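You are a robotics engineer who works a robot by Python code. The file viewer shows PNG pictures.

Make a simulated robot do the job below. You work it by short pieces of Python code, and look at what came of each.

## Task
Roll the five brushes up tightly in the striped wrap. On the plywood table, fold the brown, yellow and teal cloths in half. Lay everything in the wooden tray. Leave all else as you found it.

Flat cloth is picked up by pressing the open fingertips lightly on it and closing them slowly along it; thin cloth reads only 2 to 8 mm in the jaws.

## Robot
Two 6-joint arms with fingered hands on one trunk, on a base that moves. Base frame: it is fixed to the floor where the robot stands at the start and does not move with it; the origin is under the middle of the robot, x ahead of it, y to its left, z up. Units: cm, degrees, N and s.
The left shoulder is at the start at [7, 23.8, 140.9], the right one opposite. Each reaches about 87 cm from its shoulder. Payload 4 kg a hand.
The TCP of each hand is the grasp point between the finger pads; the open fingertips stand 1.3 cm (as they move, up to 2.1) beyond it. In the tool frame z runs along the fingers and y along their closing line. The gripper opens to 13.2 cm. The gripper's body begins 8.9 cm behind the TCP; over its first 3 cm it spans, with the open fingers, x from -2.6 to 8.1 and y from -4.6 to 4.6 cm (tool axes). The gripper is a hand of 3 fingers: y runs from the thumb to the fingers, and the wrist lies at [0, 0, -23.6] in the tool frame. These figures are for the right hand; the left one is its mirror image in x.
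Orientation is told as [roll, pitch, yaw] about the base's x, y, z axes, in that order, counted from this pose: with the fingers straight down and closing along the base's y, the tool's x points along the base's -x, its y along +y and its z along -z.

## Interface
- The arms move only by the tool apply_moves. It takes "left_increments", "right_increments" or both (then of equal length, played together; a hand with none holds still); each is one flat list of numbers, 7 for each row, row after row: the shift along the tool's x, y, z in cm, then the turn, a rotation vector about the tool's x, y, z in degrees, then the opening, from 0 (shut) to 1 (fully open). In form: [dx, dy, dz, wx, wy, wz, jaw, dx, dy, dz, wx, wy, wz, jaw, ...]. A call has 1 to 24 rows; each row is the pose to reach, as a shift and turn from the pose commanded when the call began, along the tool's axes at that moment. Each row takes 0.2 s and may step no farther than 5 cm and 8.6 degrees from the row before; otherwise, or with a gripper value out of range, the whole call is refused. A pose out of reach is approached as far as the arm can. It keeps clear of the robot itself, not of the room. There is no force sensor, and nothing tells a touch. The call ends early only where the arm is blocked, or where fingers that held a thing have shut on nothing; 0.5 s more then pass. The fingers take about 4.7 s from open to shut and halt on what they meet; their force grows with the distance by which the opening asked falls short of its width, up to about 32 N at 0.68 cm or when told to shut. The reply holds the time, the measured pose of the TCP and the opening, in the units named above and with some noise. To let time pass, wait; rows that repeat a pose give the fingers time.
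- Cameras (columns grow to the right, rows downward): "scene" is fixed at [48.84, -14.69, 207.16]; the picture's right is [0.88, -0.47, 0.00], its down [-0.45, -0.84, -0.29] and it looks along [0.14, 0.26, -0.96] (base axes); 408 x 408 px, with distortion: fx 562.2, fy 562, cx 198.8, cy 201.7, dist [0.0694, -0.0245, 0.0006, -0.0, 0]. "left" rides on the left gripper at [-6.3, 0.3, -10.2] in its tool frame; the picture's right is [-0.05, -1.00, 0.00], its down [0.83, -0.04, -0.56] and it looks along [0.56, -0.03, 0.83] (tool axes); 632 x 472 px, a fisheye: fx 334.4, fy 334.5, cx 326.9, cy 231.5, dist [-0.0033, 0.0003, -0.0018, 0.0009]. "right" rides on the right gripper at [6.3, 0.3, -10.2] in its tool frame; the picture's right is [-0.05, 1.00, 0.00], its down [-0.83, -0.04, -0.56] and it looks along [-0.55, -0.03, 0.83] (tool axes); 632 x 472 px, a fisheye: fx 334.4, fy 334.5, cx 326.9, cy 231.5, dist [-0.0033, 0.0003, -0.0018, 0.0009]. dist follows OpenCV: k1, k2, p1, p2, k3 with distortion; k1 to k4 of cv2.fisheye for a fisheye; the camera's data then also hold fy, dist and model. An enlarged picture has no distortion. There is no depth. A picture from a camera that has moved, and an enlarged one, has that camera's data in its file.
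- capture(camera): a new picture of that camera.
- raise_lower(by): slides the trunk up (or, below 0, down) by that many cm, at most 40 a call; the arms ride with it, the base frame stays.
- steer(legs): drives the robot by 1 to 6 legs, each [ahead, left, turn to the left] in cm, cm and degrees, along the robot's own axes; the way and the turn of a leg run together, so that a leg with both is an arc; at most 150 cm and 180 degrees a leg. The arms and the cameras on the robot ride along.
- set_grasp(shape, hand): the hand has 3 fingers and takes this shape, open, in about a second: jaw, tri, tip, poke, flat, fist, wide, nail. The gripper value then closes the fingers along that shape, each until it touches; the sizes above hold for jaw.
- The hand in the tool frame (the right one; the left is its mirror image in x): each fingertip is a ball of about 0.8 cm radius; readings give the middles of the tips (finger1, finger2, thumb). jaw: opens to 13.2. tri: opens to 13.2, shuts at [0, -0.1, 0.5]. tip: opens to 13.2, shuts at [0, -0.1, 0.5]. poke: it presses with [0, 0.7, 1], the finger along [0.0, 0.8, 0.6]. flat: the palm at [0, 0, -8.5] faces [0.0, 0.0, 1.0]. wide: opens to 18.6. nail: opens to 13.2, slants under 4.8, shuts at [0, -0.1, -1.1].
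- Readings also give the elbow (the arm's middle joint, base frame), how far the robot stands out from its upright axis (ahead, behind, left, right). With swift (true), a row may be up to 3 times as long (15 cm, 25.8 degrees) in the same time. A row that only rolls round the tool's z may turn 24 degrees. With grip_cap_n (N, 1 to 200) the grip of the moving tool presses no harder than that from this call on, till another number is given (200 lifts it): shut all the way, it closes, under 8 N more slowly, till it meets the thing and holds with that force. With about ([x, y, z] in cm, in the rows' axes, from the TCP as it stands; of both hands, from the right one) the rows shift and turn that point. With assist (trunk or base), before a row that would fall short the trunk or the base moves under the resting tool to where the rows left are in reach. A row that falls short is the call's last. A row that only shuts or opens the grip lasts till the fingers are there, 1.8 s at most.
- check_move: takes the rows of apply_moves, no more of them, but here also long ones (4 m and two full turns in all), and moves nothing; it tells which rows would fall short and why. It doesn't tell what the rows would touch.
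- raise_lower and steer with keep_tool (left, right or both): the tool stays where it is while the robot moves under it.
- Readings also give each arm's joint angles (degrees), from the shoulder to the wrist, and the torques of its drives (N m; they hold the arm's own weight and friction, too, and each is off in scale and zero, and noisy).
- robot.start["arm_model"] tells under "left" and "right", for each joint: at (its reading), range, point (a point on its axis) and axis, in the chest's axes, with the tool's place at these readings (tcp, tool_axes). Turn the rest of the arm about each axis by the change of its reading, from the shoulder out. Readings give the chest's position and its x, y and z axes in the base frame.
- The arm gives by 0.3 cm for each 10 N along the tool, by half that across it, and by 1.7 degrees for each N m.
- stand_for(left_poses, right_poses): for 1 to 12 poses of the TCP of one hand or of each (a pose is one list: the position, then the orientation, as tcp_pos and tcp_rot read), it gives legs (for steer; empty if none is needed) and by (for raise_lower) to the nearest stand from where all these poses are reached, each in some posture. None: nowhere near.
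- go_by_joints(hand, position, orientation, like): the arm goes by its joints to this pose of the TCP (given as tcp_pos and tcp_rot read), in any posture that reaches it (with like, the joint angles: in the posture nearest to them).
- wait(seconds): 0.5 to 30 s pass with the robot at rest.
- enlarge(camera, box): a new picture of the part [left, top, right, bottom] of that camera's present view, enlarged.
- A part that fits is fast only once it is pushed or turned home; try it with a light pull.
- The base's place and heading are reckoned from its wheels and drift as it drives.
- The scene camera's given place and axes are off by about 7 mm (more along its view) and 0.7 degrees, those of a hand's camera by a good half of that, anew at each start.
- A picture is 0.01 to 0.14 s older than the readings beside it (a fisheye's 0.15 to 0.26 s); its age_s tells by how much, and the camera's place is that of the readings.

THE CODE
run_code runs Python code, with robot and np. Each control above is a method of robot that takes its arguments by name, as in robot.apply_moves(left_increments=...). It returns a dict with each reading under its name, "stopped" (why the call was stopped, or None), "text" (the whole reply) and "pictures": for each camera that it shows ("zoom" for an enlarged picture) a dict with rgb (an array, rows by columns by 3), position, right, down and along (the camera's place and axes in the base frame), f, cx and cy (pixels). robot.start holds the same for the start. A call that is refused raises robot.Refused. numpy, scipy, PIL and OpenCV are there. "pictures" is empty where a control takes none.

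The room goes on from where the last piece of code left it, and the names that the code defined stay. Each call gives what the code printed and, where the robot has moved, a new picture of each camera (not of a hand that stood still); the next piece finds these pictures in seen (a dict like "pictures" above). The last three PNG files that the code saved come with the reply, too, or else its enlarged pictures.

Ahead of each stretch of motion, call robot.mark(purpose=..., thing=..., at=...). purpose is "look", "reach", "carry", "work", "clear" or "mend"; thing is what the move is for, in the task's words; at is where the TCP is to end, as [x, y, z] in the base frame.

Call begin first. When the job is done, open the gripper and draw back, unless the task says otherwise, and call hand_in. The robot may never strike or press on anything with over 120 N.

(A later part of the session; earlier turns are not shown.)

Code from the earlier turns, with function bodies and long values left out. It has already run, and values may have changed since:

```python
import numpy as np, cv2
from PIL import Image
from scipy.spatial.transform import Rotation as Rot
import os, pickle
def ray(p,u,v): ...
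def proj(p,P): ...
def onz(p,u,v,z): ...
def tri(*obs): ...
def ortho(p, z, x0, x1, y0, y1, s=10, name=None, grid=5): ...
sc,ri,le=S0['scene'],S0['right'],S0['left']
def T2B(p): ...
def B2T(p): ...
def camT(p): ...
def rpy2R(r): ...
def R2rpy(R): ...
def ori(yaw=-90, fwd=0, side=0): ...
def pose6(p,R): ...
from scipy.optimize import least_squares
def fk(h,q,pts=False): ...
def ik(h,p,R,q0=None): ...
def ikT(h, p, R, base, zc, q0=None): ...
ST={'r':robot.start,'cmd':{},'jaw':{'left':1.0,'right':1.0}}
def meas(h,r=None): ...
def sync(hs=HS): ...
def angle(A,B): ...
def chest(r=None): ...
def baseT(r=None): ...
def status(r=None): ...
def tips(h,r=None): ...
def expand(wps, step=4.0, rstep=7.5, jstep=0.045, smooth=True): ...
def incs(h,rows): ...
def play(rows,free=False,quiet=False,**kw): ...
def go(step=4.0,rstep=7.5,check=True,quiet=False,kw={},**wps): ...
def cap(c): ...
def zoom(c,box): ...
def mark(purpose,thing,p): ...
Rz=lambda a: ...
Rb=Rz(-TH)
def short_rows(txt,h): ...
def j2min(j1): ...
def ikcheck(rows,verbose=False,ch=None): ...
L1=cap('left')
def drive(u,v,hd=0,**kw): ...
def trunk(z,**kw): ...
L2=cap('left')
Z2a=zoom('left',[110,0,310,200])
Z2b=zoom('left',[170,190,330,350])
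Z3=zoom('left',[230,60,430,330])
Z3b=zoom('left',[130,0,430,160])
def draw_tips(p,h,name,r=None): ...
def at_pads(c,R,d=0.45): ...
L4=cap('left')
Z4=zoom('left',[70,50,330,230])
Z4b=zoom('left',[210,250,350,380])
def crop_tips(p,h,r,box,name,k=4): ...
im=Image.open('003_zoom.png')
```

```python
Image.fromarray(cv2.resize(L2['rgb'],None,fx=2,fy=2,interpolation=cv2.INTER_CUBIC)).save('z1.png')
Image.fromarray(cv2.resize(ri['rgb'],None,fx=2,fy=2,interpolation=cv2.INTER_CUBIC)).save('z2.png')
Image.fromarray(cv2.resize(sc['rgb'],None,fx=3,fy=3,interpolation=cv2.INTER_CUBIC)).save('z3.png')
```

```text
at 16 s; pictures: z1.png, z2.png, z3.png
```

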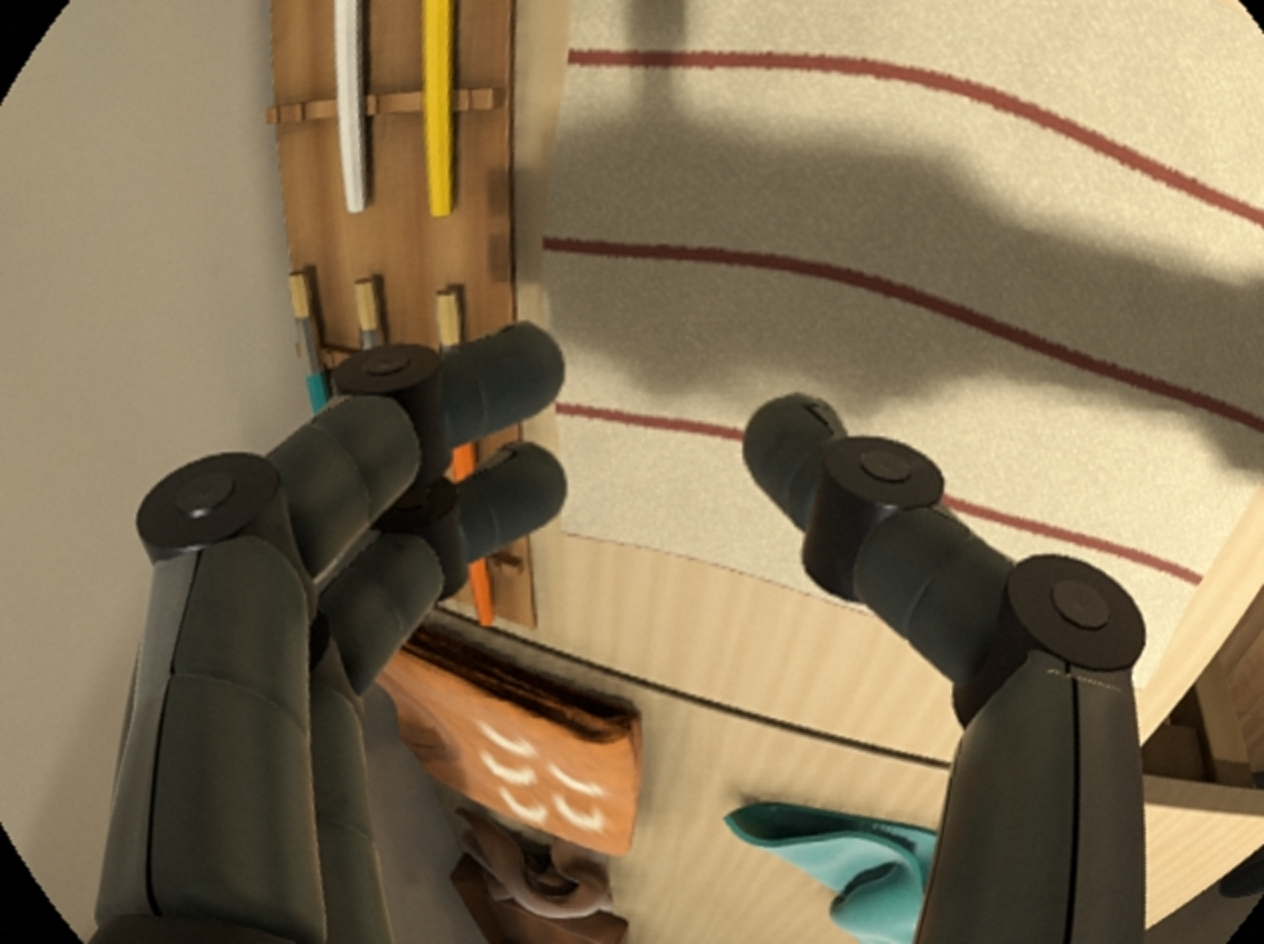

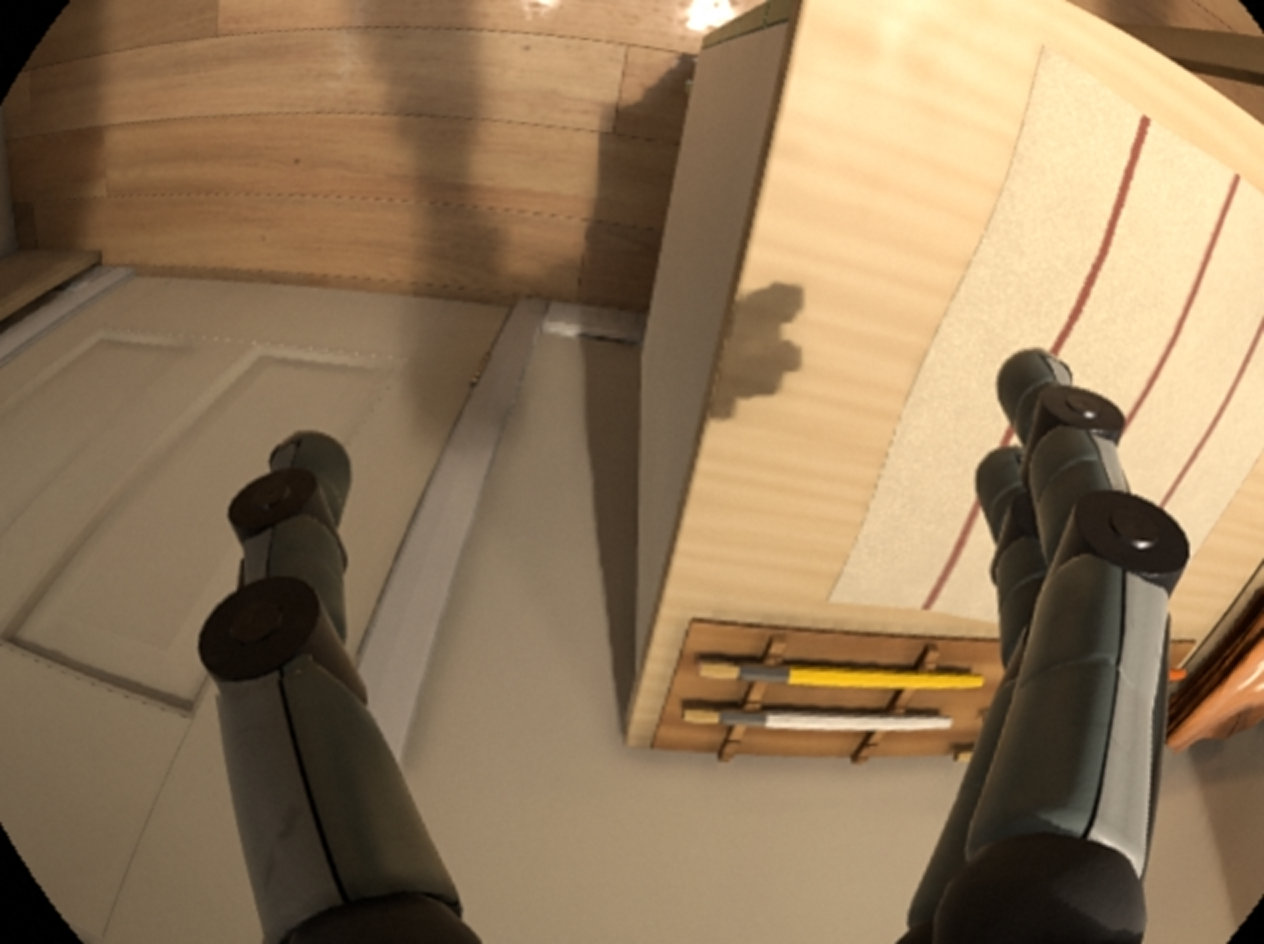

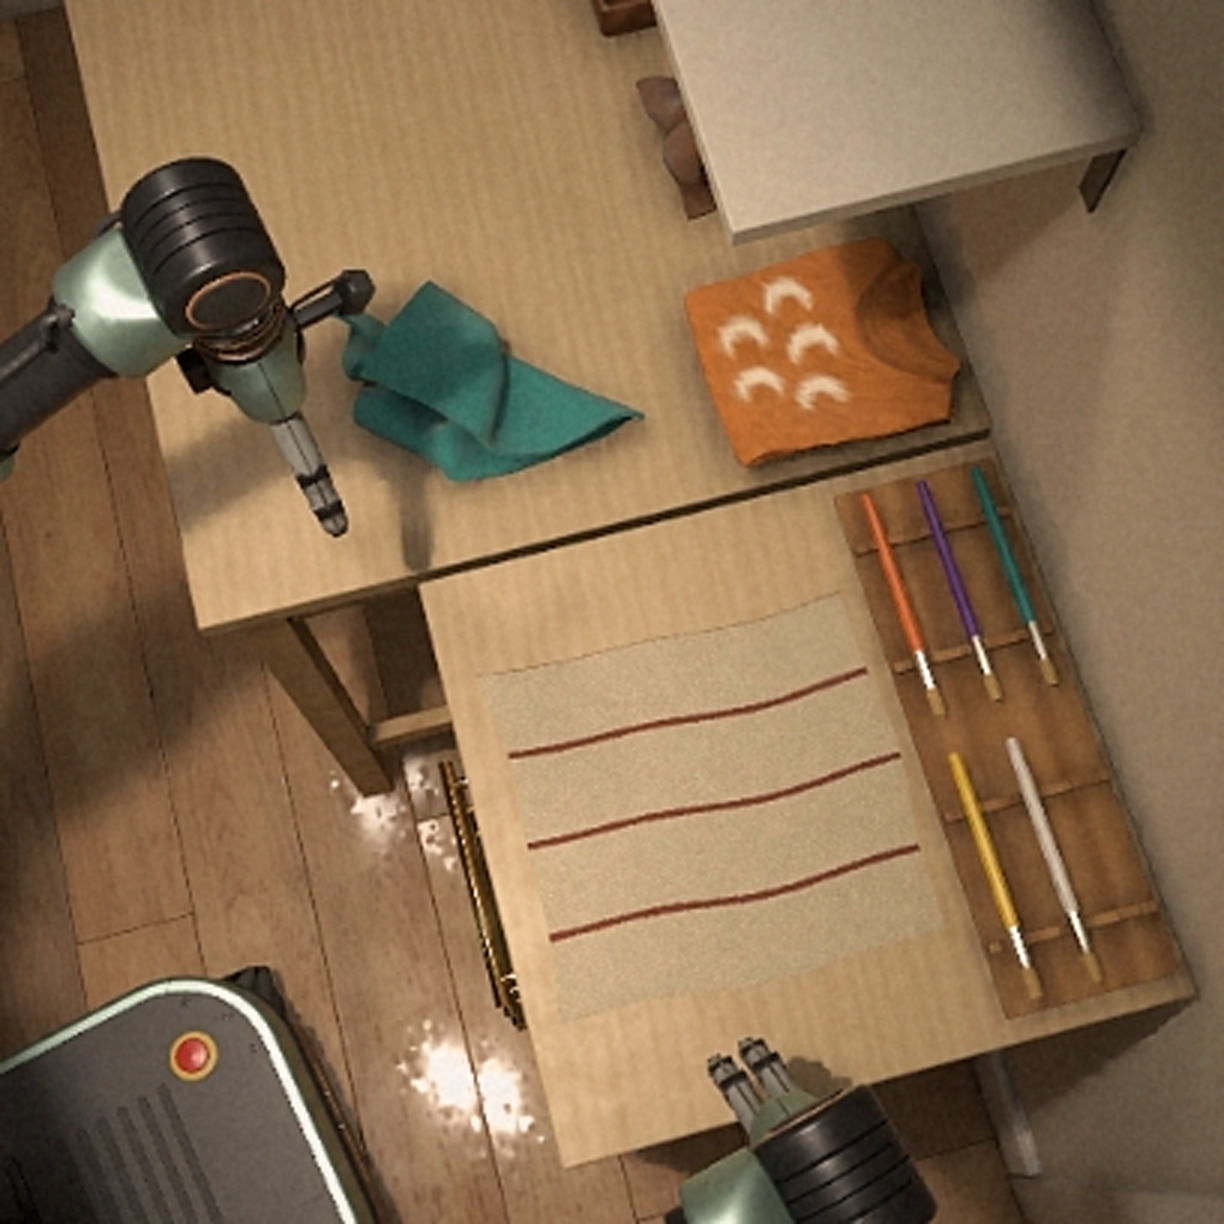

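```python
leT,riT,scT=camT(le),camT(ri),camT(sc)
def px(U,V,k): return ((U+.5)/k-.5,(V+.5)/k-.5)
RL0=meas('left',robot.start)[1]; RR0=meas('right',robot.start)[1]
V={'le':(leT,'left',RL0,0),'ri':(riT,'right',RR0,0),'sc':(scT,'scene',np.eye(3),0),'L1':(L1,'left',Rb@ori(-90,20),0),
   'L2':(L2,'left',ori(-90,20),1),'Z2a':(Z2a,'left',ori(-90,20),1),'Z2b':(Z2b,'left',ori(-90,20),1),
   'Z3':(Z3,'left',ori(-90,14),1),'Z3b':(Z3b,'left',ori(-90,14),1),'Z4':(Z4,'left',ori(-90,12.6),1),'Z4b':(Z4b,'left',ori(-90,12.6),1)}
OB={
'tabNR':[('le',px(676,421,2)),('L1',px(1027,487,2)),('sc',px(199,629,3))],
'wNL':[('le',px(974,133,2)),('L1',px(761,175,2)),('sc',px(479,675,3))],
'sLn':[('le',px(1079,175,2)),('L1',px(785,41,2)),('sc',px(509,756,3)),('L2',px(1200,581,2))],
'sMn':[('le',px(1160,232,2)),('sc',px(528,847,3)),('ri',px(1238,176,2))],
'sRn':[('le',px(1223,278,2)),('sc',px(550,938,3)),('ri',px(1146,117,2))],
'cabNL':[('le',px(797,118,2)),('L1',px(755,342,2)),('sc',px(418,584,3))],
'estop':[('le',px(805,383,2)),('L1',px(1171,147,2)),('sc',px(193,1055,3))],
'wFL':[('L1',px(325,49,2)),('sc',px(839,592,3)),('Z2b',(459,285)),('Z3',(476,365)),('Z4b',(486,161))],
'rackNL':[('L1',px(295,151,2)),('sc',px(835,496,3)),('Z2b',(407,460)),('Z3',(371,562)),('Z4b',(368,458)),('ri',px(1195,641,2))],
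'oend':[('L1',px(261,137,2)),('sc',px(866,495,3)),('Z2b',(317,452)),('Z3',(294,558)),('ri',px(1185,675,2))],
'pend':[('L1',px(226,128,2)),('sc',px(922,482,3)),('Z3',(154,524))],
'sLf':[('sc',px(867,670,3)),('Z2b',(449,65)),('Z3',(526,76))],
'sMf':[('sc',px(899,756,3)),('L2',px(543,244,2))],
'sRf':[('sc',px(918,848,3)),('L2',px(568,57,2)),('ri',px(926,608,2))],
'yend':[('sc',px(955,754,3)),('Z2a',(424,420)),('Z4',(416,88)),('ri',px(982,682,2))],
'wend':[('sc',px(1012,739,3)),('Z2a',(316,403)),('Z4',(223,79)),('ri',px(950,723,2))],
'pfer':[('sc',px(975,637,3)),('Z3b',(287,361)),('Z4',(322,444))],
'tfer':[('sc',px(1031,623,3)),('Z3b',(150,347)),('Z4',(195,424)),('L2',px(316,376,2))],
'yfer':[('sc',px(1014,927,3)),('ri',px(789,677,2))],
'wfer':[('sc',px(1072,912,3)),('ri',px(765,719,2))],
'cabFR':[('sc',px(1196,993,3)),('ri',px(627,745,2))],
'wNR':[('sc',px(563,1024,3)),('ri',px(1044,46,2))],
}
flat=['tabNR','wNL','sLn','sMn','sRn','cabNL','wFL','sLf','sMf','sRf','cabFR','wNR']
tl0=tips('left',robot.start); tr0=tips('right',robot.start)
FT=[('le',tl0[0],(124,182)),('le',tl0[1],(136.7,235.3)),('le',tl0[2],(520,227.7)),
    ('ri',tr0[2],(156.7,234.3)),('ri',tr0[0],(517.7,194)),('ri',tr0[1],(505.3,241)),
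    ('Z3',[83.8,26.78,85.81],(174,307)),('Z3',[83.91,29.11,85.75],(180,433)),('Z3',[79.67,27.96,84.86],(439,384))]
def adj(p,Rtool,d,od=None):
    q=dict(p); dR=Rot.from_rotvec(Rtool@np.radians(d[3:6])).as_matrix()
    q['position']=p['position']+Rtool@d[:3]
    for k in ('right','down','along'): q[k]=dR@p[k]
    if od is not None:
        c=np.array([18.4,-4.4,0]); Ro=Rz(od[2]); q['position']=c+Ro@(q['position']-c)+[od[0],od[1],0]
        for k in ('right','down','along'): q[k]=Ro@q[k]
    return q
names=list(OB)
P0=np.array([tri(*[(V[v][0],*uv) for v,uv in OB[n]])[0] for n in names])
def unpack(x): return dict(left=x[0:6],right=x[6:12],scene=x[12:18]),x[18:21],x[21],x[22:].reshape(-1,3)
def res(x,show=False):
    D,od,zt,P=unpack(x); C={k:adj(v[0],v[2],D[v[1]],od if v[3] else None) for k,v in V.items()}; r=[]
    for n,X in zip(names,P):
        for v,uv in OB[n]:
            s=0.4 if v=='sc' else 0.8*C[v]['f']/334
            e=(proj(C[v],X)[0]-uv)/s; r+=list(e)
            if show and np.abs(e).max()>2: print(n,v,e)
        if n in flat: r.append((X[2]-zt-(0.1 if n[0] in 'ws' else 0))/0.1)
    for v,X,uv in FT:
        c=adj(V[v][0],V[v][2],D[V[v][1]]); e=(proj(c,X)[0]-uv)/(3*c['f']/334); r+=list(e)
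        if show: print('tip',v,e*3)
    for k,s in (('left',.5),('right',.5),('scene',.8)): r+=list(D[k][:3]/s)+list(D[k][3:]/s)
    r+=list(od/[.5,.5,.5])
    return np.array(r)
s=least_squares(res,np.r_[np.zeros(21),78.7,P0.ravel()],loss='soft_l1')
CAL,od,zt,P=unpack(s.x); res(s.x,True); print(CAL,od,zt,np.sqrt(np.mean(s.fun**2)))
c0=np.array([18.4,-4.4,0])
for n,X in zip(names,P): print(n,X,'now',c0+Rz(-od[2])@(X-c0-[od[0],od[1],0]))
```

```text
wNL L1 [-2.29 -0.5 ]
wFL Z4b [-5.56  1.6 ]
rackNL Z4b [-4.58 -0.11]
yend sc [-4.59  3.35]
yend Z2a [ 2.78 -1.05]
yend Z4 [-2.01  0.39]
wend sc [-4.15  3.82]
wend Z2a [ 3.05 -1.96]
wend Z4 [-2.77  0.92]
pfer Z3b [2.12 0.4 ]
tfer L2 [ 0.85 -3.73]
tip le [-2.37 -4.81]
tip le [ 0.74 -1.9 ]
tip le [ 0.97 -3.13]
tip ri [7.06 2.22]
tip ri [ 0.05 -1.33]
tip ri [-2.42 -0.41]
tip Z3 [1.17 0.42]
tip Z3 [-0.39 -1.03]
tip Z3 [2.65 2.61]
{'left': array([ 0.56,  0.04,  0.93, -0.1 , -0.2 ,  0.35]), 'right': array([ 0.69, -0.31, -0.22, -0.23,  0.1 ,  0.22]), 'scene': array([-0.44,  0.46, -1.93,  0.12,  0.24, -0.03])} [-0.24 -0.1  -0.03] 78.2202845566012 1.1417527738862443
tabNR [29.61 41.08 78.18] now [29.82 41.19 78.18]
wNL [49.64 31.61 78.31] now [49.86 31.73 78.31]
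sLn [50.39 24.79 78.32] now [50.62 24.91 78.32]
sMn [50.09 17.62 78.34] now [50.32 17.74 78.34]
sRn [49.99 10.62 78.34] now [50.22 10.74 78.34]
cabNL [46.91 40.19 78.14] now [47.13 40.31 78.14]
estop [11.52 14.79 25.24] now [11.75 14.89 25.24]
wFL [78.74 30.73 78.32] now [78.96 30.87 78.32]
rackNL [80.71 38.34 78.45] now [80.93 38.48 78.45]
oend [82.87 37.28 80.04] now [83.08 37.42 80.04]
pend [87.44 37.23 79.92] now [87.66 37.37 79.92]
sLf [78.93 24.01 78.32] now [79.15 24.15 78.32]
sMf [79.3  16.93 78.36] now [79.53 17.07 78.36]
sRf [78.37  9.87 78.35] now [78.6  10.01 78.35]
yend [82.22 15.43 80.58] now [82.45 15.57 80.58]
wend [86.77 15.39 80.36] now [87.   15.53 80.36]
pfer [87.54 24.06 79.49] now [87.77 24.21 79.49]
tfer [91.97 23.98 79.69] now [92.19 24.13 79.69]
yfer [82.72  2.44 80.3 ] now [82.95  2.58 80.3 ]
wfer [87.18  2.38 80.12] now [87.42  2.52 80.12]
cabFR [94.32 -5.25 78.22] now [94.56 -5.1  78.22]
wNR [49.27  4.51 78.34] now [49.51  4.63 78.34]
at 16 s; pictures: none, as the robot has not moved
```

```python
def fix(p,c,Rtool=None):
    if Rtool is None: Rtool=np.eye(3) if c=='scene' else meas(c)[1]
    q=adj(p,Rtool,CAL[c]); q['raw']=p; q['Rtool']=Rtool; q['cam']=c
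    if c=='scene': q['position']=q['position']+SOFF
    return q
SOFF=np.array([0.22,0.13,0])
def cap(c): return fix(camT(robot.capture(camera=c)['pictures'][c]),c)
def zoom(c,box): return fix(camT(robot.enlarge(camera=c,box=[int(b) for b in box])['pictures']['zoom']),c)
def save(p,n): Image.fromarray(p['rgb'] if isinstance(p,dict) else p).save(n)
C={k:adj(v[0],v[2],CAL[v[1]]) for k,v in V.items()}
for zb in (79.6,79.8):
    print(zb)
    for n,(u,v) in dict(o_tip=(463,105),o_fer=(442,377),p_tip=(262,105),p_fer=(287,361),t_tip=(95,105),t_fer=(150,347)).items(): print(' ',n,onz(C['Z3b'],u,v,zb))
    print('  o_end',onz(C['Z3'],294,558,zb),'p_end',onz(C['Z3'],154,524,zb))
    print('  y',onz(C['Z2a'],424,420,zb),onz(C['Z2a'],369,5,zb),'w',onz(C['Z2a'],316,403,zb),onz(C['Z2a'],231,5,zb))
    print('  o now',onz(C['Z4'],438,261,zb),onz(C['Z4'],456,430,zb),onz(C['Z4b'],218,470,zb),'p',onz(C['Z4'],322,444,zb))
print('ridge',tri((C['Z2b'],377,367),(C['Z3'],373,459)))
print('dia',np.linalg.norm(onz(C['Z3'],297,72,79.8)-onz(C['Z3'],347,72,79.8)))
```

```text
79.6
  o_tip [83.04 18.88 79.6 ]
  o_fer [83.18 24.23 79.6 ]
  p_tip [87.81 18.86 79.6 ]
  p_fer [87.79 24.19 79.6 ]
  t_tip [92.36 18.84 79.6 ]
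  t_fer [92.32 24.14 79.6 ]
  o_end [83.21 37.86 79.6 ] p_end [87.84 37.72 79.6 ]
  y [83.39 15.91 79.6 ] [83.39  5.62 79.6 ] w [88.01 15.86 79.6 ] [88.02  5.5  79.6 ]
  o now [82.93 18.73 79.6 ] [83.03 23.06 79.6 ] [83.04 38.02 79.6 ] p [87.62 24.15 79.6 ]
79.8
  o_tip [83.   18.92 79.8 ]
  o_fer [83.13 24.2  79.8 ]
  p_tip [87.71 18.9  79.8 ]
  p_fer [87.68 24.16 79.8 ]
  t_tip [92.19 18.89 79.8 ]
  t_fer [92.16 24.12 79.8 ]
  o_end [83.16 37.65 79.8 ] p_end [87.73 37.51 79.8 ]
  y [83.24 15.85 79.8 ] [83.23  5.67 79.8 ] w [87.81 15.81 79.8 ] [87.82  5.55 79.8 ]
  o now [82.82 18.7  79.8 ] [82.91 22.97 79.8 ] [82.92 37.7  79.8 ] p [87.44 24.04 79.8 ]
ridge (array([81.16, 33.75, 79.43]), [0.07, 0.07])
dia 1.0196401634573515
at 16 s; pictures: none, as the robot has not moved
```

```python
BR=dict(orange=(83.05,28.2),purple=(87.65,28.2),teal=(92.2,28.2),yellow=(83.15,6.4),white=(87.7,6.4)); ZB=79.82; ZT=78.22
R=ori(-90,12); g=at_pads([*BR['orange'],ZB],R)
mark('mend','orange brush',g)
go(left=[(g-3.0*R[:,2],R,2.2,4),(g-1.0*R[:,2],R,2.2),(g,R,2.2)],step=3,quiet=True)
print(tips('left'))
go(left=[(g,R,0.0)],kw=dict(grip_cap_n=8))
print(tips('left'),ST['r']['left_fingertips'])
```

```text
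[[84.93 27.   80.21]
 [84.95 29.48 80.08]
 [81.11 28.23 79.55]]
t 19.3 stopped None base [18.37 -4.44 -0.1 ] chest z 129.98
  left p [83.   28.25 80.26] err [ 0.05  0.05 -0.  ] ang 0.1 open 0.58 q [ 36.  10.   0.  54.   9. -78.  -6.]
  right p [ 76.45 -26.48  82.18] err [-0.01  0.01 -0.07] ang 0.0 open 13.2 q [ 31.  -2.   0.  68.  -2. -99. -89.]
[[84.06 27.08 80.02]
 [84.07 29.47 79.93]
 [81.88 28.26 79.59]] [[-1.17, 0.98, 0.45], [1.22, 0.98, 0.54], [0.01, -1.24, 0.42]]
at 19 s; pictures: scene, left
```

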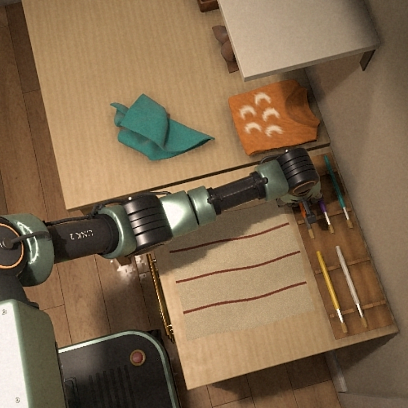

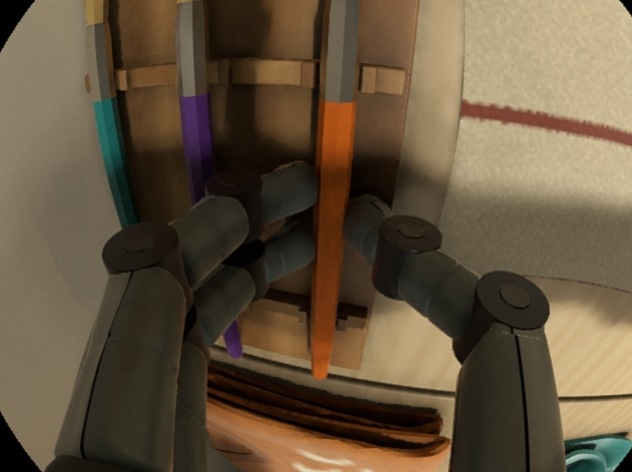

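```python
L5=cap('left')
print('brush in hand',onz(L5,340,102,79.8),onz(L5,320,377,79.8),'purple',onz(L5,196,96,79.8),onz(L5,236,355,79.8))
R2=ori(-90,10); pl=at_pads([71.0,17.1,ZT+0.13+1.2],R2)
mark('carry','orange brush',pl)
go(left=[(g+[0,0,0.8],R,None),(g+[-0.5,0,2.4],R,None),([76,21.5,83.0],R2,None),(pl+[0.5,0.5,1.6],R2,None),(pl,R2,None,2)],step=3.5)
print(tips('left'))
```

```text
brush in hand [82.95 24.33 79.8 ] [83.04 38.13 79.8 ] purple [87.74 24.32 79.8 ] [87.87 37.97 79.8 ]
t 21.6 stopped None base [18.37 -4.44 -0.1 ] chest z 129.98
  left p [70.91 17.15 79.99] err [-0.01  0.05 -0.  ] ang 0.2 open 0.6 q [ 12.  -3.   0.  91.  -4. -93.  -0.]
  right p [ 76.45 -26.49  82.18] err [-0.01 -0.   -0.07] ang 0.0 open 13.2 q [ 31.  -2.   0.  68.  -2. -99. -89.]
[[71.96 15.98 79.71]
 [71.97 18.37 79.63]
 [69.77 17.16 79.36]]
at 22 s; pictures: scene, left
```

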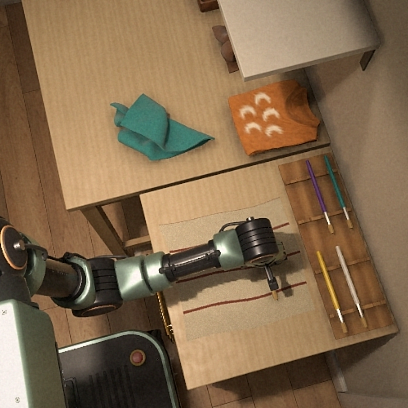

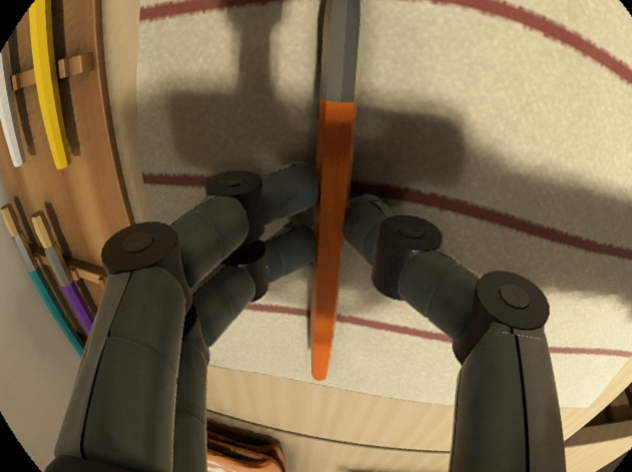

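```python
go(left=[(pl+[0,0,-0.15],R2,1.3),(None,None,1.9),(None,None,2.1)],quiet=True)
R=ori(-90,18); g=at_pads([*BR['purple'],ZB],R)
mark('reach','purple brush',g)
go(left=[(pl+[0,0,1.2],R2,2.1),(pl+[1.5,1,3.2],R2,None),(g-3.5*R[:,2]+[-1,-0.7,0],R,None),(g-1.2*R[:,2],R,2.1),(g,R,2.1)],step=3.5)
print(tips('left'))
```

```text
t 25.4 stopped None base [18.37 -4.44 -0.1 ] chest z 129.99
  left p [87.53 28.33 80.46] err [0.02 0.13 0.21] ang 0.1 open 2.04 q [ 43.   9.   0.  42.   9. -67.  -8.]
  right p [ 76.35 -26.48  82.2 ] err [-0.1   0.01 -0.05] ang 0.0 open 13.2 q [ 31.  -2.   0.  68.  -2. -99. -89.]
[[89.52 27.16 80.4 ]
 [89.55 29.56 80.43]
 [85.93 28.3  79.58]]
at 25 s; pictures: scene, left
```

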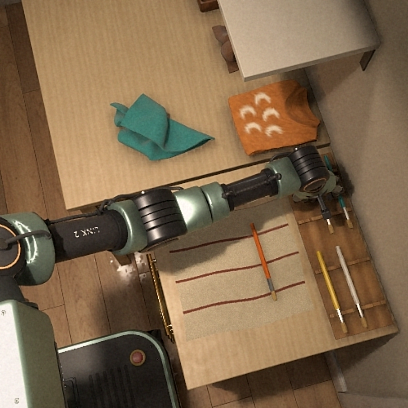

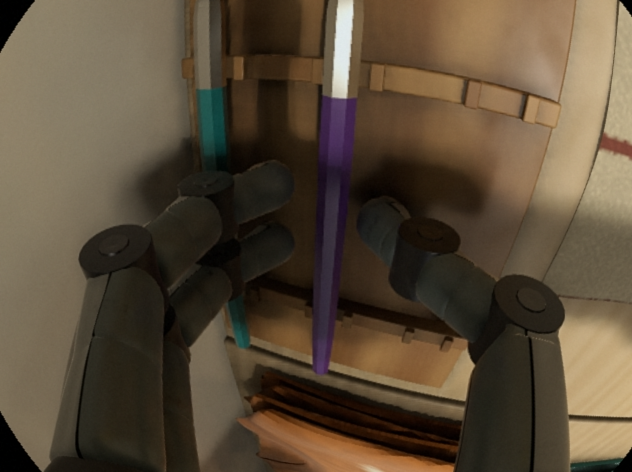

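```python
go(left=[(g,R,0.0)],kw=dict(grip_cap_n=8))
print(tips('left'))
S=zoom('scene',[215,195,325,315])
im=ortho(S,78.85,60,85,0,35,s=24,name='o1.png',grid=5)
```

```text
t 26.6 stopped None base [18.37 -4.44 -0.1 ] chest z 129.97
  left p [87.62 28.32 80.29] err [0.11 0.12 0.04] ang 0.1 open 0.86 q [ 43.   9.   0.  41.   9. -67.  -8.]
  right p [ 76.47 -26.48  82.18] err [ 0.01  0.01 -0.07] ang 0.0 open 13.2 q [ 31.  -2.   0.  68.  -2. -99. -89.]
[[88.67 27.04 80.11]
 [88.84 29.49 80.1 ]
 [86.5  28.31 79.62]]
at 27 s; pictures: scene, left, o1.png
```

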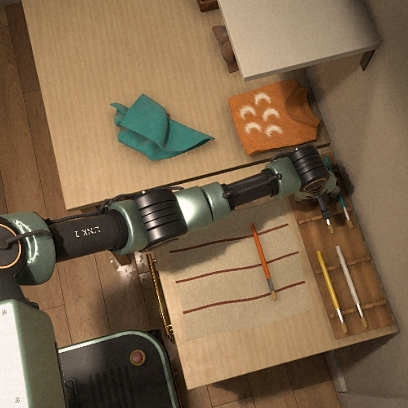

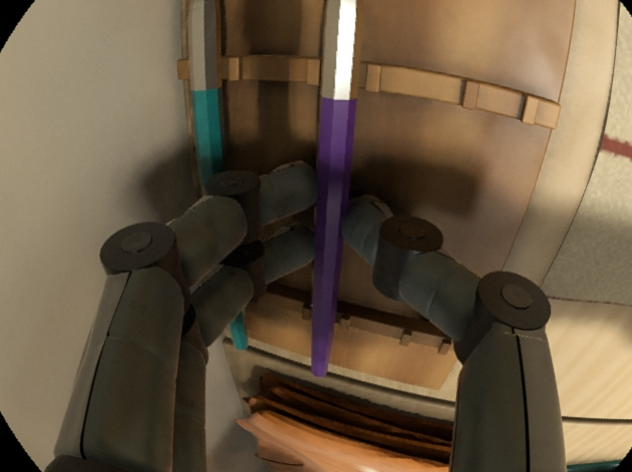

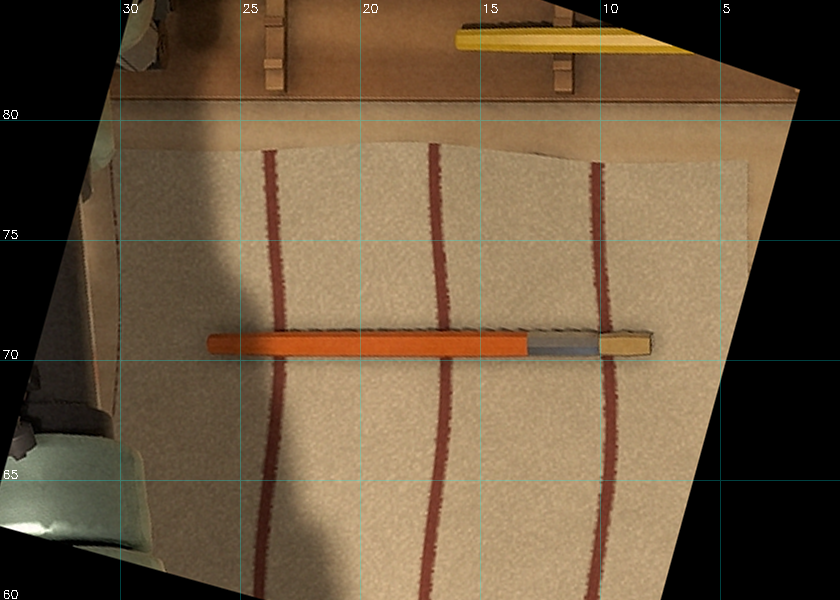

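```python
Rr_=cap('right'); 
print('skirting foot',onz(Rr_,385,120,0),onz(Rr_,410,120,0),'door foot',onz(Rr_,250,133,0),onz(Rr_,130,148,0))
Lp=cap('left'); p_,R_=meas('left')
def on_toolx(pic,u,v,x):
    o,d=ray(pic,u,v); o=R_.T@(o-p_); d=R_.T@d; return o+d*(x-o[0])/d[0]
print('knuckle1',on_toolx(Lp,234,182,-2.0),'knuckle2',on_toolx(Lp,136,243,-2.1),'thumb k1',on_toolx(Lp,410,231,-0.85),on_toolx(Lp,516,295,-0.95), 'edge',on_toolx(Lp,207,186,-2.0))
ZR=zoom('right',[320,80,460,190])
R2=ori(-90,22); pl=at_pads([69.6,17.25,79.82],R2)
mark('carry','purple brush',pl)
go(left=[(g+[0,0,0.8],R,None),(g+[-0.7,0,2.4],R,None),([76,20.5,83.0],R2,None),(pl+[0.3,0.4,1.6],R2,None),(pl,R2,None,2)],step=3.5)
print(tips('left'))
save(ZR,'z1.png')
```

```text
skirting foot [ 93.9  -11.16   0.  ] [93.95 -3.84  0.  ] door foot [ 95.45 -50.01  -0.  ] [ 94.85 -91.56   0.  ]
knuckle1 [-2.    2.65 -1.17] knuckle2 [-2.1   4.04 -4.28] thumb k1 [-0.85 -2.28 -1.47] [-0.95 -4.42 -4.23] edge [-2.    3.35 -1.45]
t 29.1 stopped None base [18.37 -4.44 -0.1 ] chest z 129.98
  left p [69.45 17.24 80.18] err [ 0.01 -0.01 -0.06] ang 0.2 open 0.79 q [  1.  -4.   0. 102.  -4. -81.  -1.]
  right p [ 76.45 -26.5   82.18] err [-0.01 -0.01 -0.07] ang 0.0 open 13.2 q [ 31.  -2.   0.  68.  -2. -99. -89.]
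[[70.5  15.97 80.07]
 [70.67 18.42 80.07]
 [68.43 17.27 79.42]]
at 29 s; pictures: scene, left, z1.png
```

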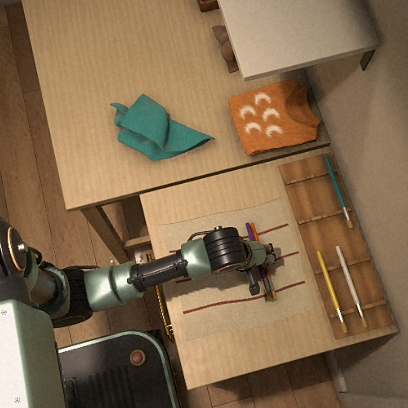

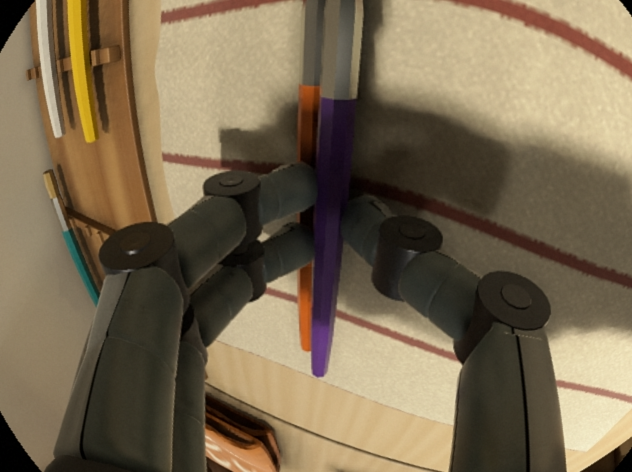

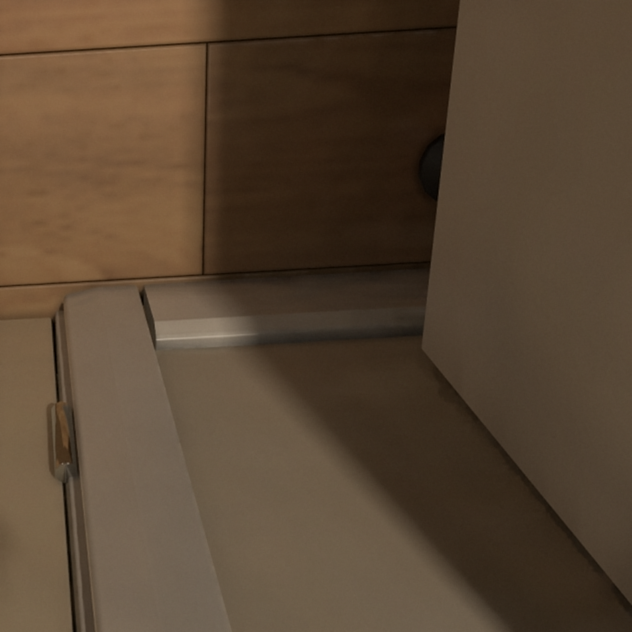

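```python
go(left=[(pl+[0,0,-0.1],R2,1.3),(None,None,1.7),(None,None,1.8)],quiet=True)
R=ori(-90,27); g=at_pads([92.15,28.1,79.97],R)
mark('reach','teal brush',g)
go(left=[(pl+[0,0,1.2],R2,1.8),(pl+[1.5,1,3.2],R2,None),(g-4.0*R[:,2]+[-1,-0.7,0],R,None),(g-2.2*R[:,2],R,1.7,2)],step=3.5)
print(tips('left'))
Lp=cap('left')
im=ortho(Lp,79.82,82,98,18,40,s=30,name='o1.png',grid=2)
S=zoom('scene',[215,195,325,315])
im=ortho(S,78.85,60,85,0,35,s=24,name='o2.png',grid=5)
```

```text
t 33.3 stopped None base [18.37 -4.44 -0.1 ] chest z 129.98
  left p [90.98 28.19 82.27] err [ 0.03  0.09 -0.06] ang 0.1 open 1.63 q [ 42.   9.   0.  44.  10. -60.  -8.]
  right p [ 76.46 -26.46  82.16] err [ 0.    0.03 -0.09] ang 0.0 open 13.2 q [ 31.  -2.   0.  68.  -2. -99. -89.]
[[92.75 26.98 82.5 ]
 [92.66 29.39 82.65]
 [89.56 28.23 81.04]]
at 33 s; pictures: scene, left, o1.png, o2.png
```

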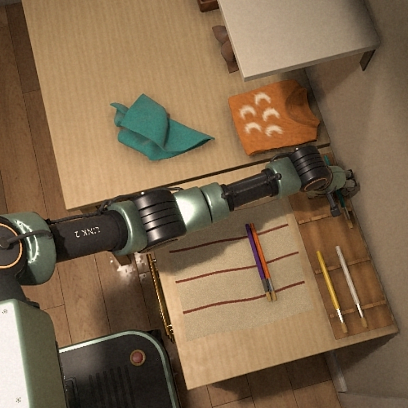

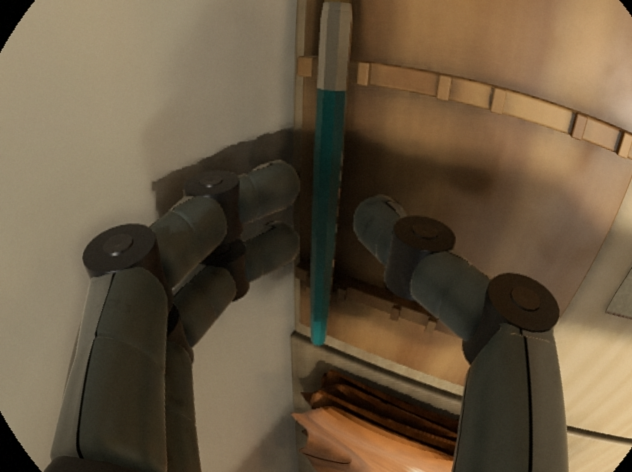

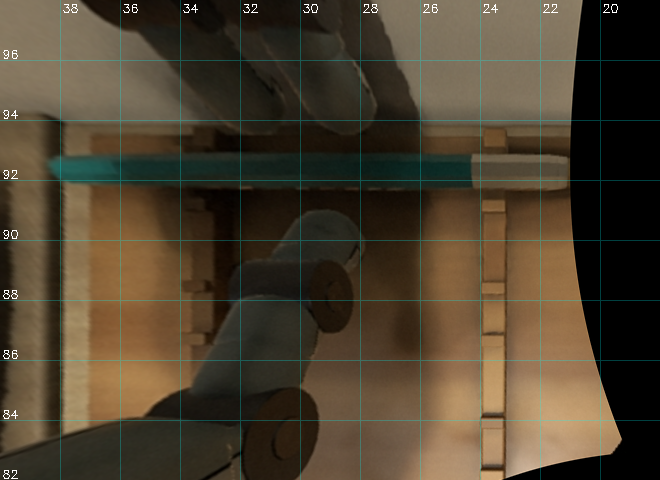

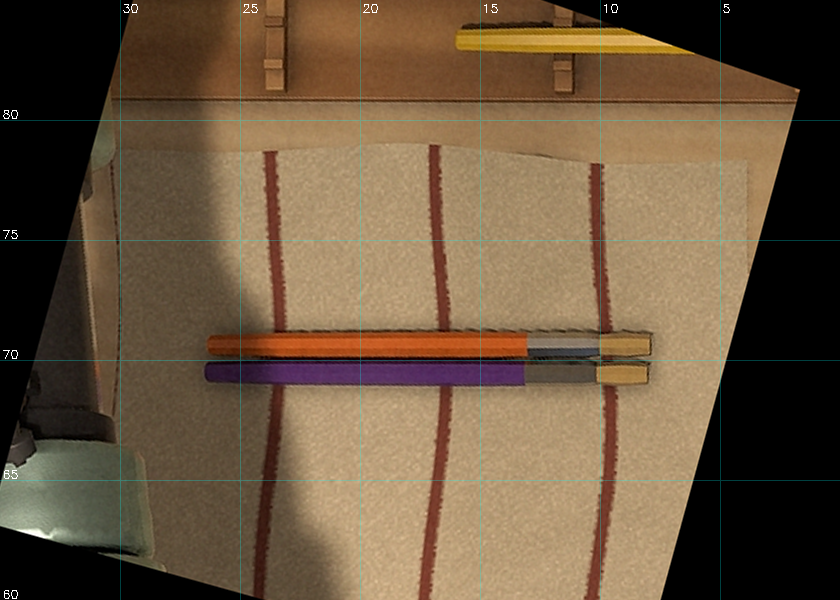

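```python
g=at_pads([92.25,28.1,79.95],R)
go(left=[(g,R,1.7,3)],step=3)
print(tips('left'))
go(left=[(g,R,0.0)],kw=dict(grip_cap_n=8))
print(tips('left'))
assert ST['r']['left_opening']>0.4
R2=ori(-90,22); pl=at_pads([68.52,17.1,79.82],R2)
mark('carry','teal brush',pl)
go(left=[(g+[-0.1,0,0.8],R,None),(g+[-1.0,0,2.4],R,None),([76,20.5,83.0],R2,None),(pl+[0.3,0.4,1.6],R2,None),(pl,R2,None,2)],step=3.5)
print(tips('left'))
```

```text
t 34.3 stopped None base [18.36 -4.44 -0.1 ] chest z 129.99
  left p [92.09 28.14 80.56] err [0.05 0.04 0.21] ang 0.1 open 1.73 q [ 49.   8.   0.  28.  10. -51. -10.]
  right p [ 76.37 -26.49  82.19] err [-0.09 -0.   -0.06] ang 0.0 open 13.2 q [ 31.  -2.   0.  68.  -2. -99. -89.]
[[93.87 26.93 80.79]
 [93.77 29.34 80.94]
 [90.79 28.18 79.56]]
t 35.5 stopped None base [18.37 -4.44 -0.1 ] chest z 129.98
  left p [92.16 28.14 80.41] err [0.11 0.04 0.06] ang 0.1 open 0.72 q [ 49.   8.   0.  28.  10. -50. -10.]
  right p [ 76.44 -26.48  82.19] err [-0.02  0.01 -0.06] ang 0.0 open 13.2 q [ 31.  -2.   0.  68.  -2. -99. -89.]
[[93.38 26.9  80.41]
 [93.37 29.4  80.45]
 [91.32 28.21 79.49]]
t 38.4 stopped None base [18.37 -4.44 -0.1 ] chest z 129.98
  left p [68.37 17.07 80.21] err [ 0.02 -0.03 -0.03] ang 0.1 open 0.67 q [ -1.  -4.   0. 104.  -4. -81.  -1.]
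  right p [ 76.45 -26.5   82.18] err [-0.01 -0.01 -0.07] ang 0.0 open 13.2 q [ 31.  -2.   0.  67.  -2. -99. -89.]
[[69.59 15.83 80.11]
 [69.58 18.33 80.14]
 [67.46 17.14 79.37]]
at 38 s; pictures: scene, left
```

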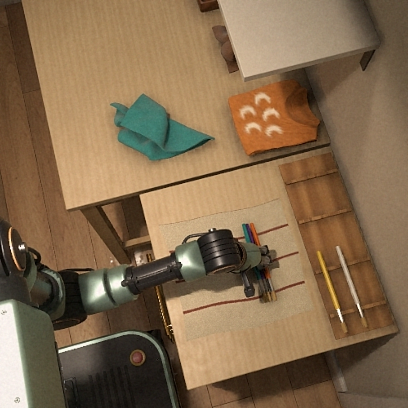

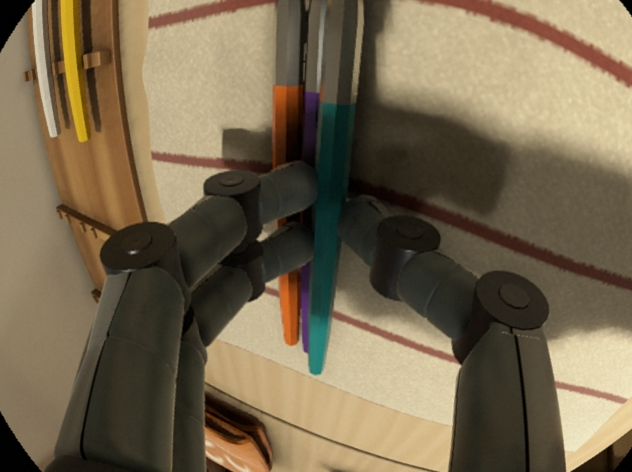

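```python
go(left=[(pl+[0,0,-0.1],R2,1.3),(None,None,1.7),(None,None,1.8)],quiet=True)
R=ori(-90,10); g=at_pads([83.15,6.4,79.85],R)
mark('reach','yellow brush',g)
go(left=[(pl+[0,0,1.2],R2,1.8),(pl+[1.5,-0.3,3.0],R2,None),([78,11.5,83.2],ori(-90,12),None),(g-2.4*R[:,2],R,2.2)],step=3.5)
Lp=cap('left')
im=ortho(Lp,79.82,76,94,-4,20,s=30,name='o1.png',grid=2)
S=zoom('scene',[215,195,325,315])
im=ortho(S,78.85,60,85,0,35,s=24,name='o2.png',grid=5)
```

```text
t 41.7 stopped None base [18.37 -4.44 -0.1 ] chest z 129.98
  left p [82.69  6.4  82.7 ] err [ 0.03 -0.    0.04] ang 0.3 open 2.11 q [ 38. -14.   0.  54. -13. -83.   8.]
  right p [ 76.42 -26.49  82.19] err [-0.04  0.   -0.06] ang 0.0 open 13.2 q [ 31.  -2.   0.  68.  -2. -99. -89.]
at 42 s; pictures: scene, left, o1.png, o2.png
```

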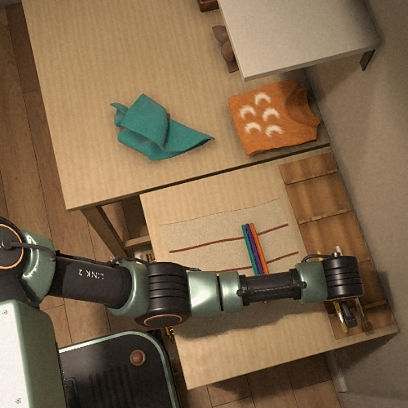

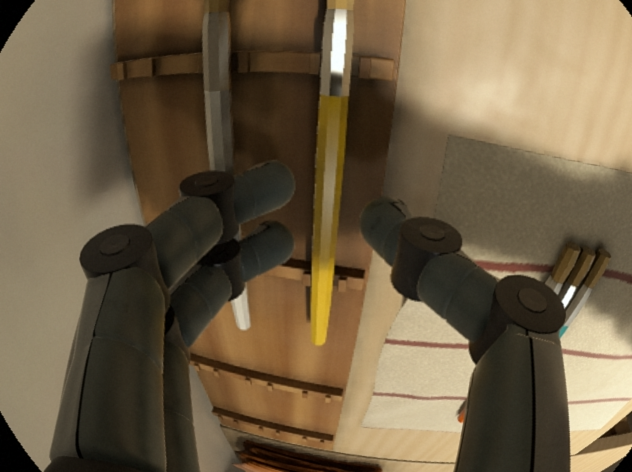

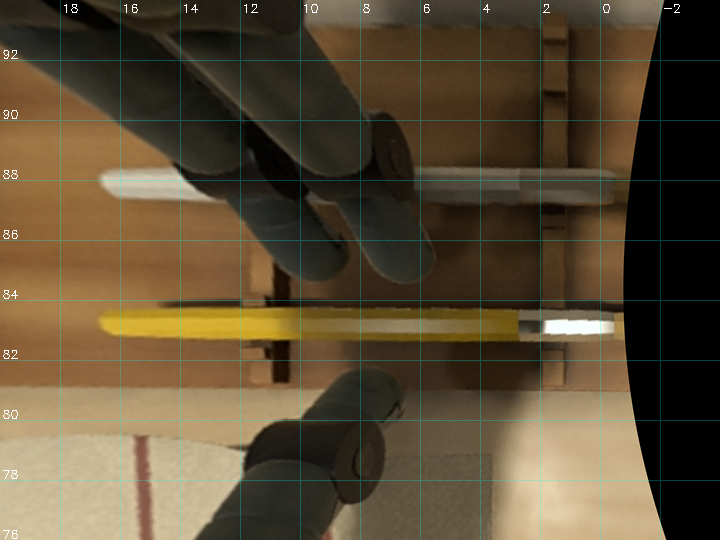

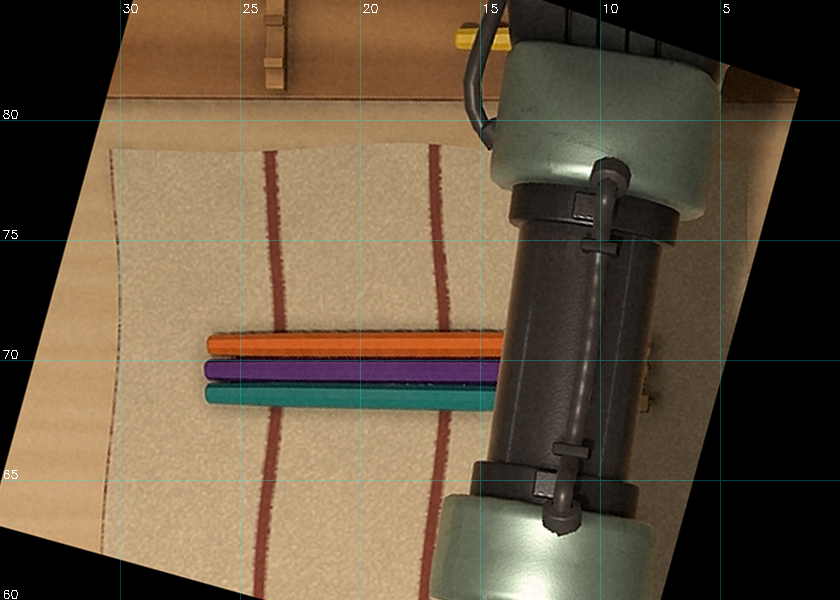

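```python
g=at_pads([83.2,6.45,79.82],R)
go(left=[(g,R,2.1,3)],step=3,quiet=True)
go(left=[(g,R,0.0)],kw=dict(grip_cap_n=8))
assert ST['r']['left_opening']>0.4
R2=ori(-90,4); pl=at_pads([70.2,17.1,80.3],R2)
mark('carry','yellow brush',pl)
go(left=[(g+[0,0,0.8],R,None),(g+[-0.5,0.2,2.4],R,None),([77,12,83.0],ori(-90,7),None),(pl+[0.4,-0.3,1.5],R2,None),(pl,R2,None,2)],step=3.5)
print(tips('left'))
Lp=cap('left')
im=ortho(Lp,78.9,62,78,8,30,s=36,name='o1.png',grid=1)
im=ortho(Lp,80.3,62,78,8,30,s=36,name='o2.png',grid=1)
```

```text
t 44.1 stopped None base [18.37 -4.44 -0.1 ] chest z 129.98
  left p [83.11  6.45 80.24] err [-0.02  0.   -0.02] ang 0.2 open 0.58 q [ 40. -13.   0.  47. -12. -78.   9.]
  right p [ 76.46 -26.52  82.17] err [-0.   -0.03 -0.08] ang 0.0 open 13.2 q [ 31.  -2.   0.  68.  -2. -99. -89.]
t 46.5 stopped None base [18.37 -4.44 -0.1 ] chest z 129.98
  left p [70.15 17.17 80.72] err [-0.02  0.07 -0.03] ang 0.3 open 0.58 q [  16.   -3.    0.   88.   -3. -100.    0.]
  right p [ 76.47 -26.5   82.18] err [ 0.01 -0.01 -0.07] ang 0.0 open 13.2 q [ 31.  -2.   0.  68.  -2. -99. -89.]
[[71.17 15.92 80.25]
 [71.17 18.34 80.27]
 [68.97 17.17 80.27]]
at 47 s; pictures: scene, left, o1.png, o2.png
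```

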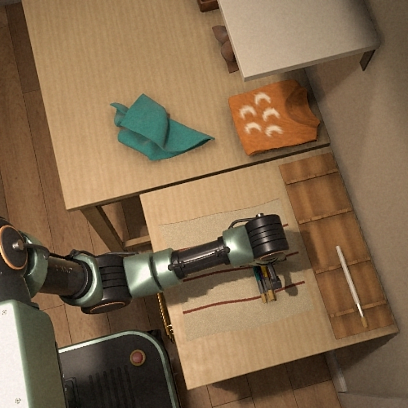

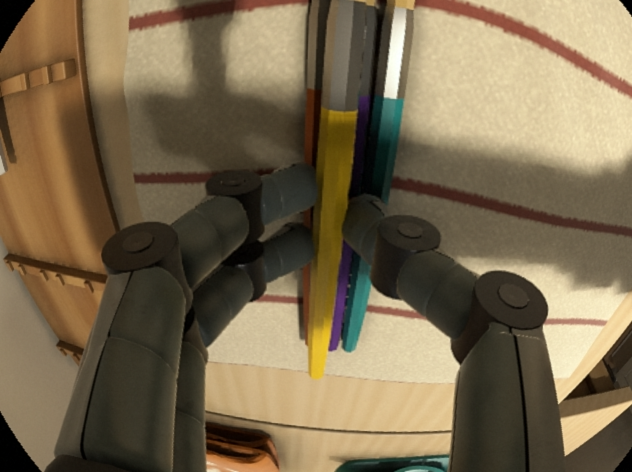

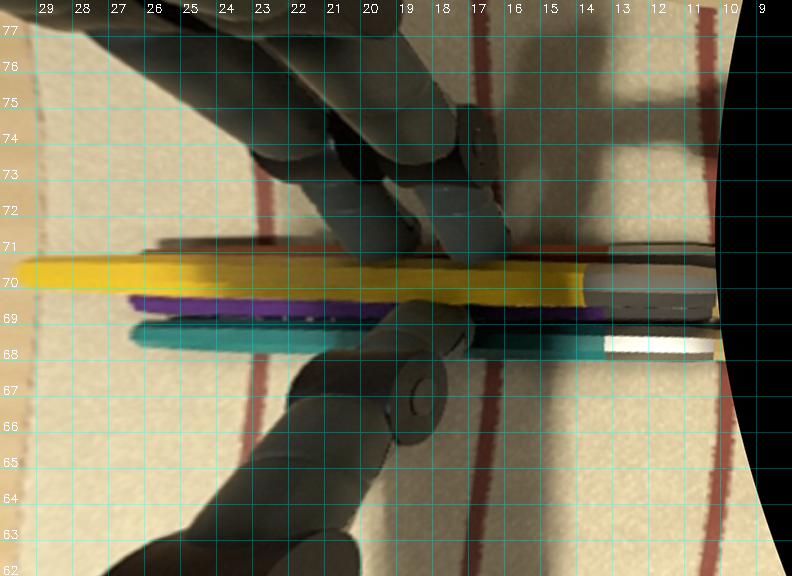

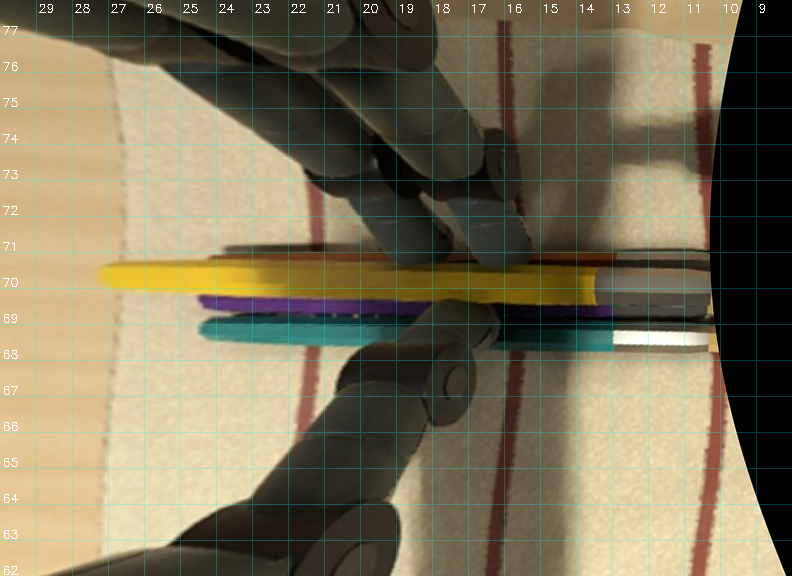

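```python
go(left=[(pl+[0,0,-0.15],R2,None),(None,None,1.3),(None,None,1.7)],quiet=True)
R=ori(-90,15); g=at_pads([87.75,6.45,79.85],R)
mark('reach','white brush',g)
go(left=[(pl+[0,0,1.2],R2,1.8),(pl+[1.5,-0.3,2.6],R2,None),([79,11.5,83.2],ori(-90,12),None),(g-2.4*R[:,2],R,2.1)],step=3.5,quiet=True)
go(left=[(g,R,2.1,3)],step=3)
S=zoom('scene',[215,195,325,315])
im=ortho(S,79.3,60,85,0,35,s=24,name='o2.png',grid=5)
```

```text
t 51.3 stopped None base [18.37 -4.43 -0.1 ] chest z 129.99
  left p [87.72  6.42 80.47] err [ 0.08 -0.03  0.19] ang 0.4 open 1.92 q [ 52. -12.   0.  26. -11. -64.  12.]
  right p [ 76.36 -26.51  82.2 ] err [-0.1  -0.02 -0.05] ang 0.0 open 13.2 q [ 31.  -2.   0.  68.  -2. -99. -89.]
at 51 s; pictures: scene, left, o2.png
```

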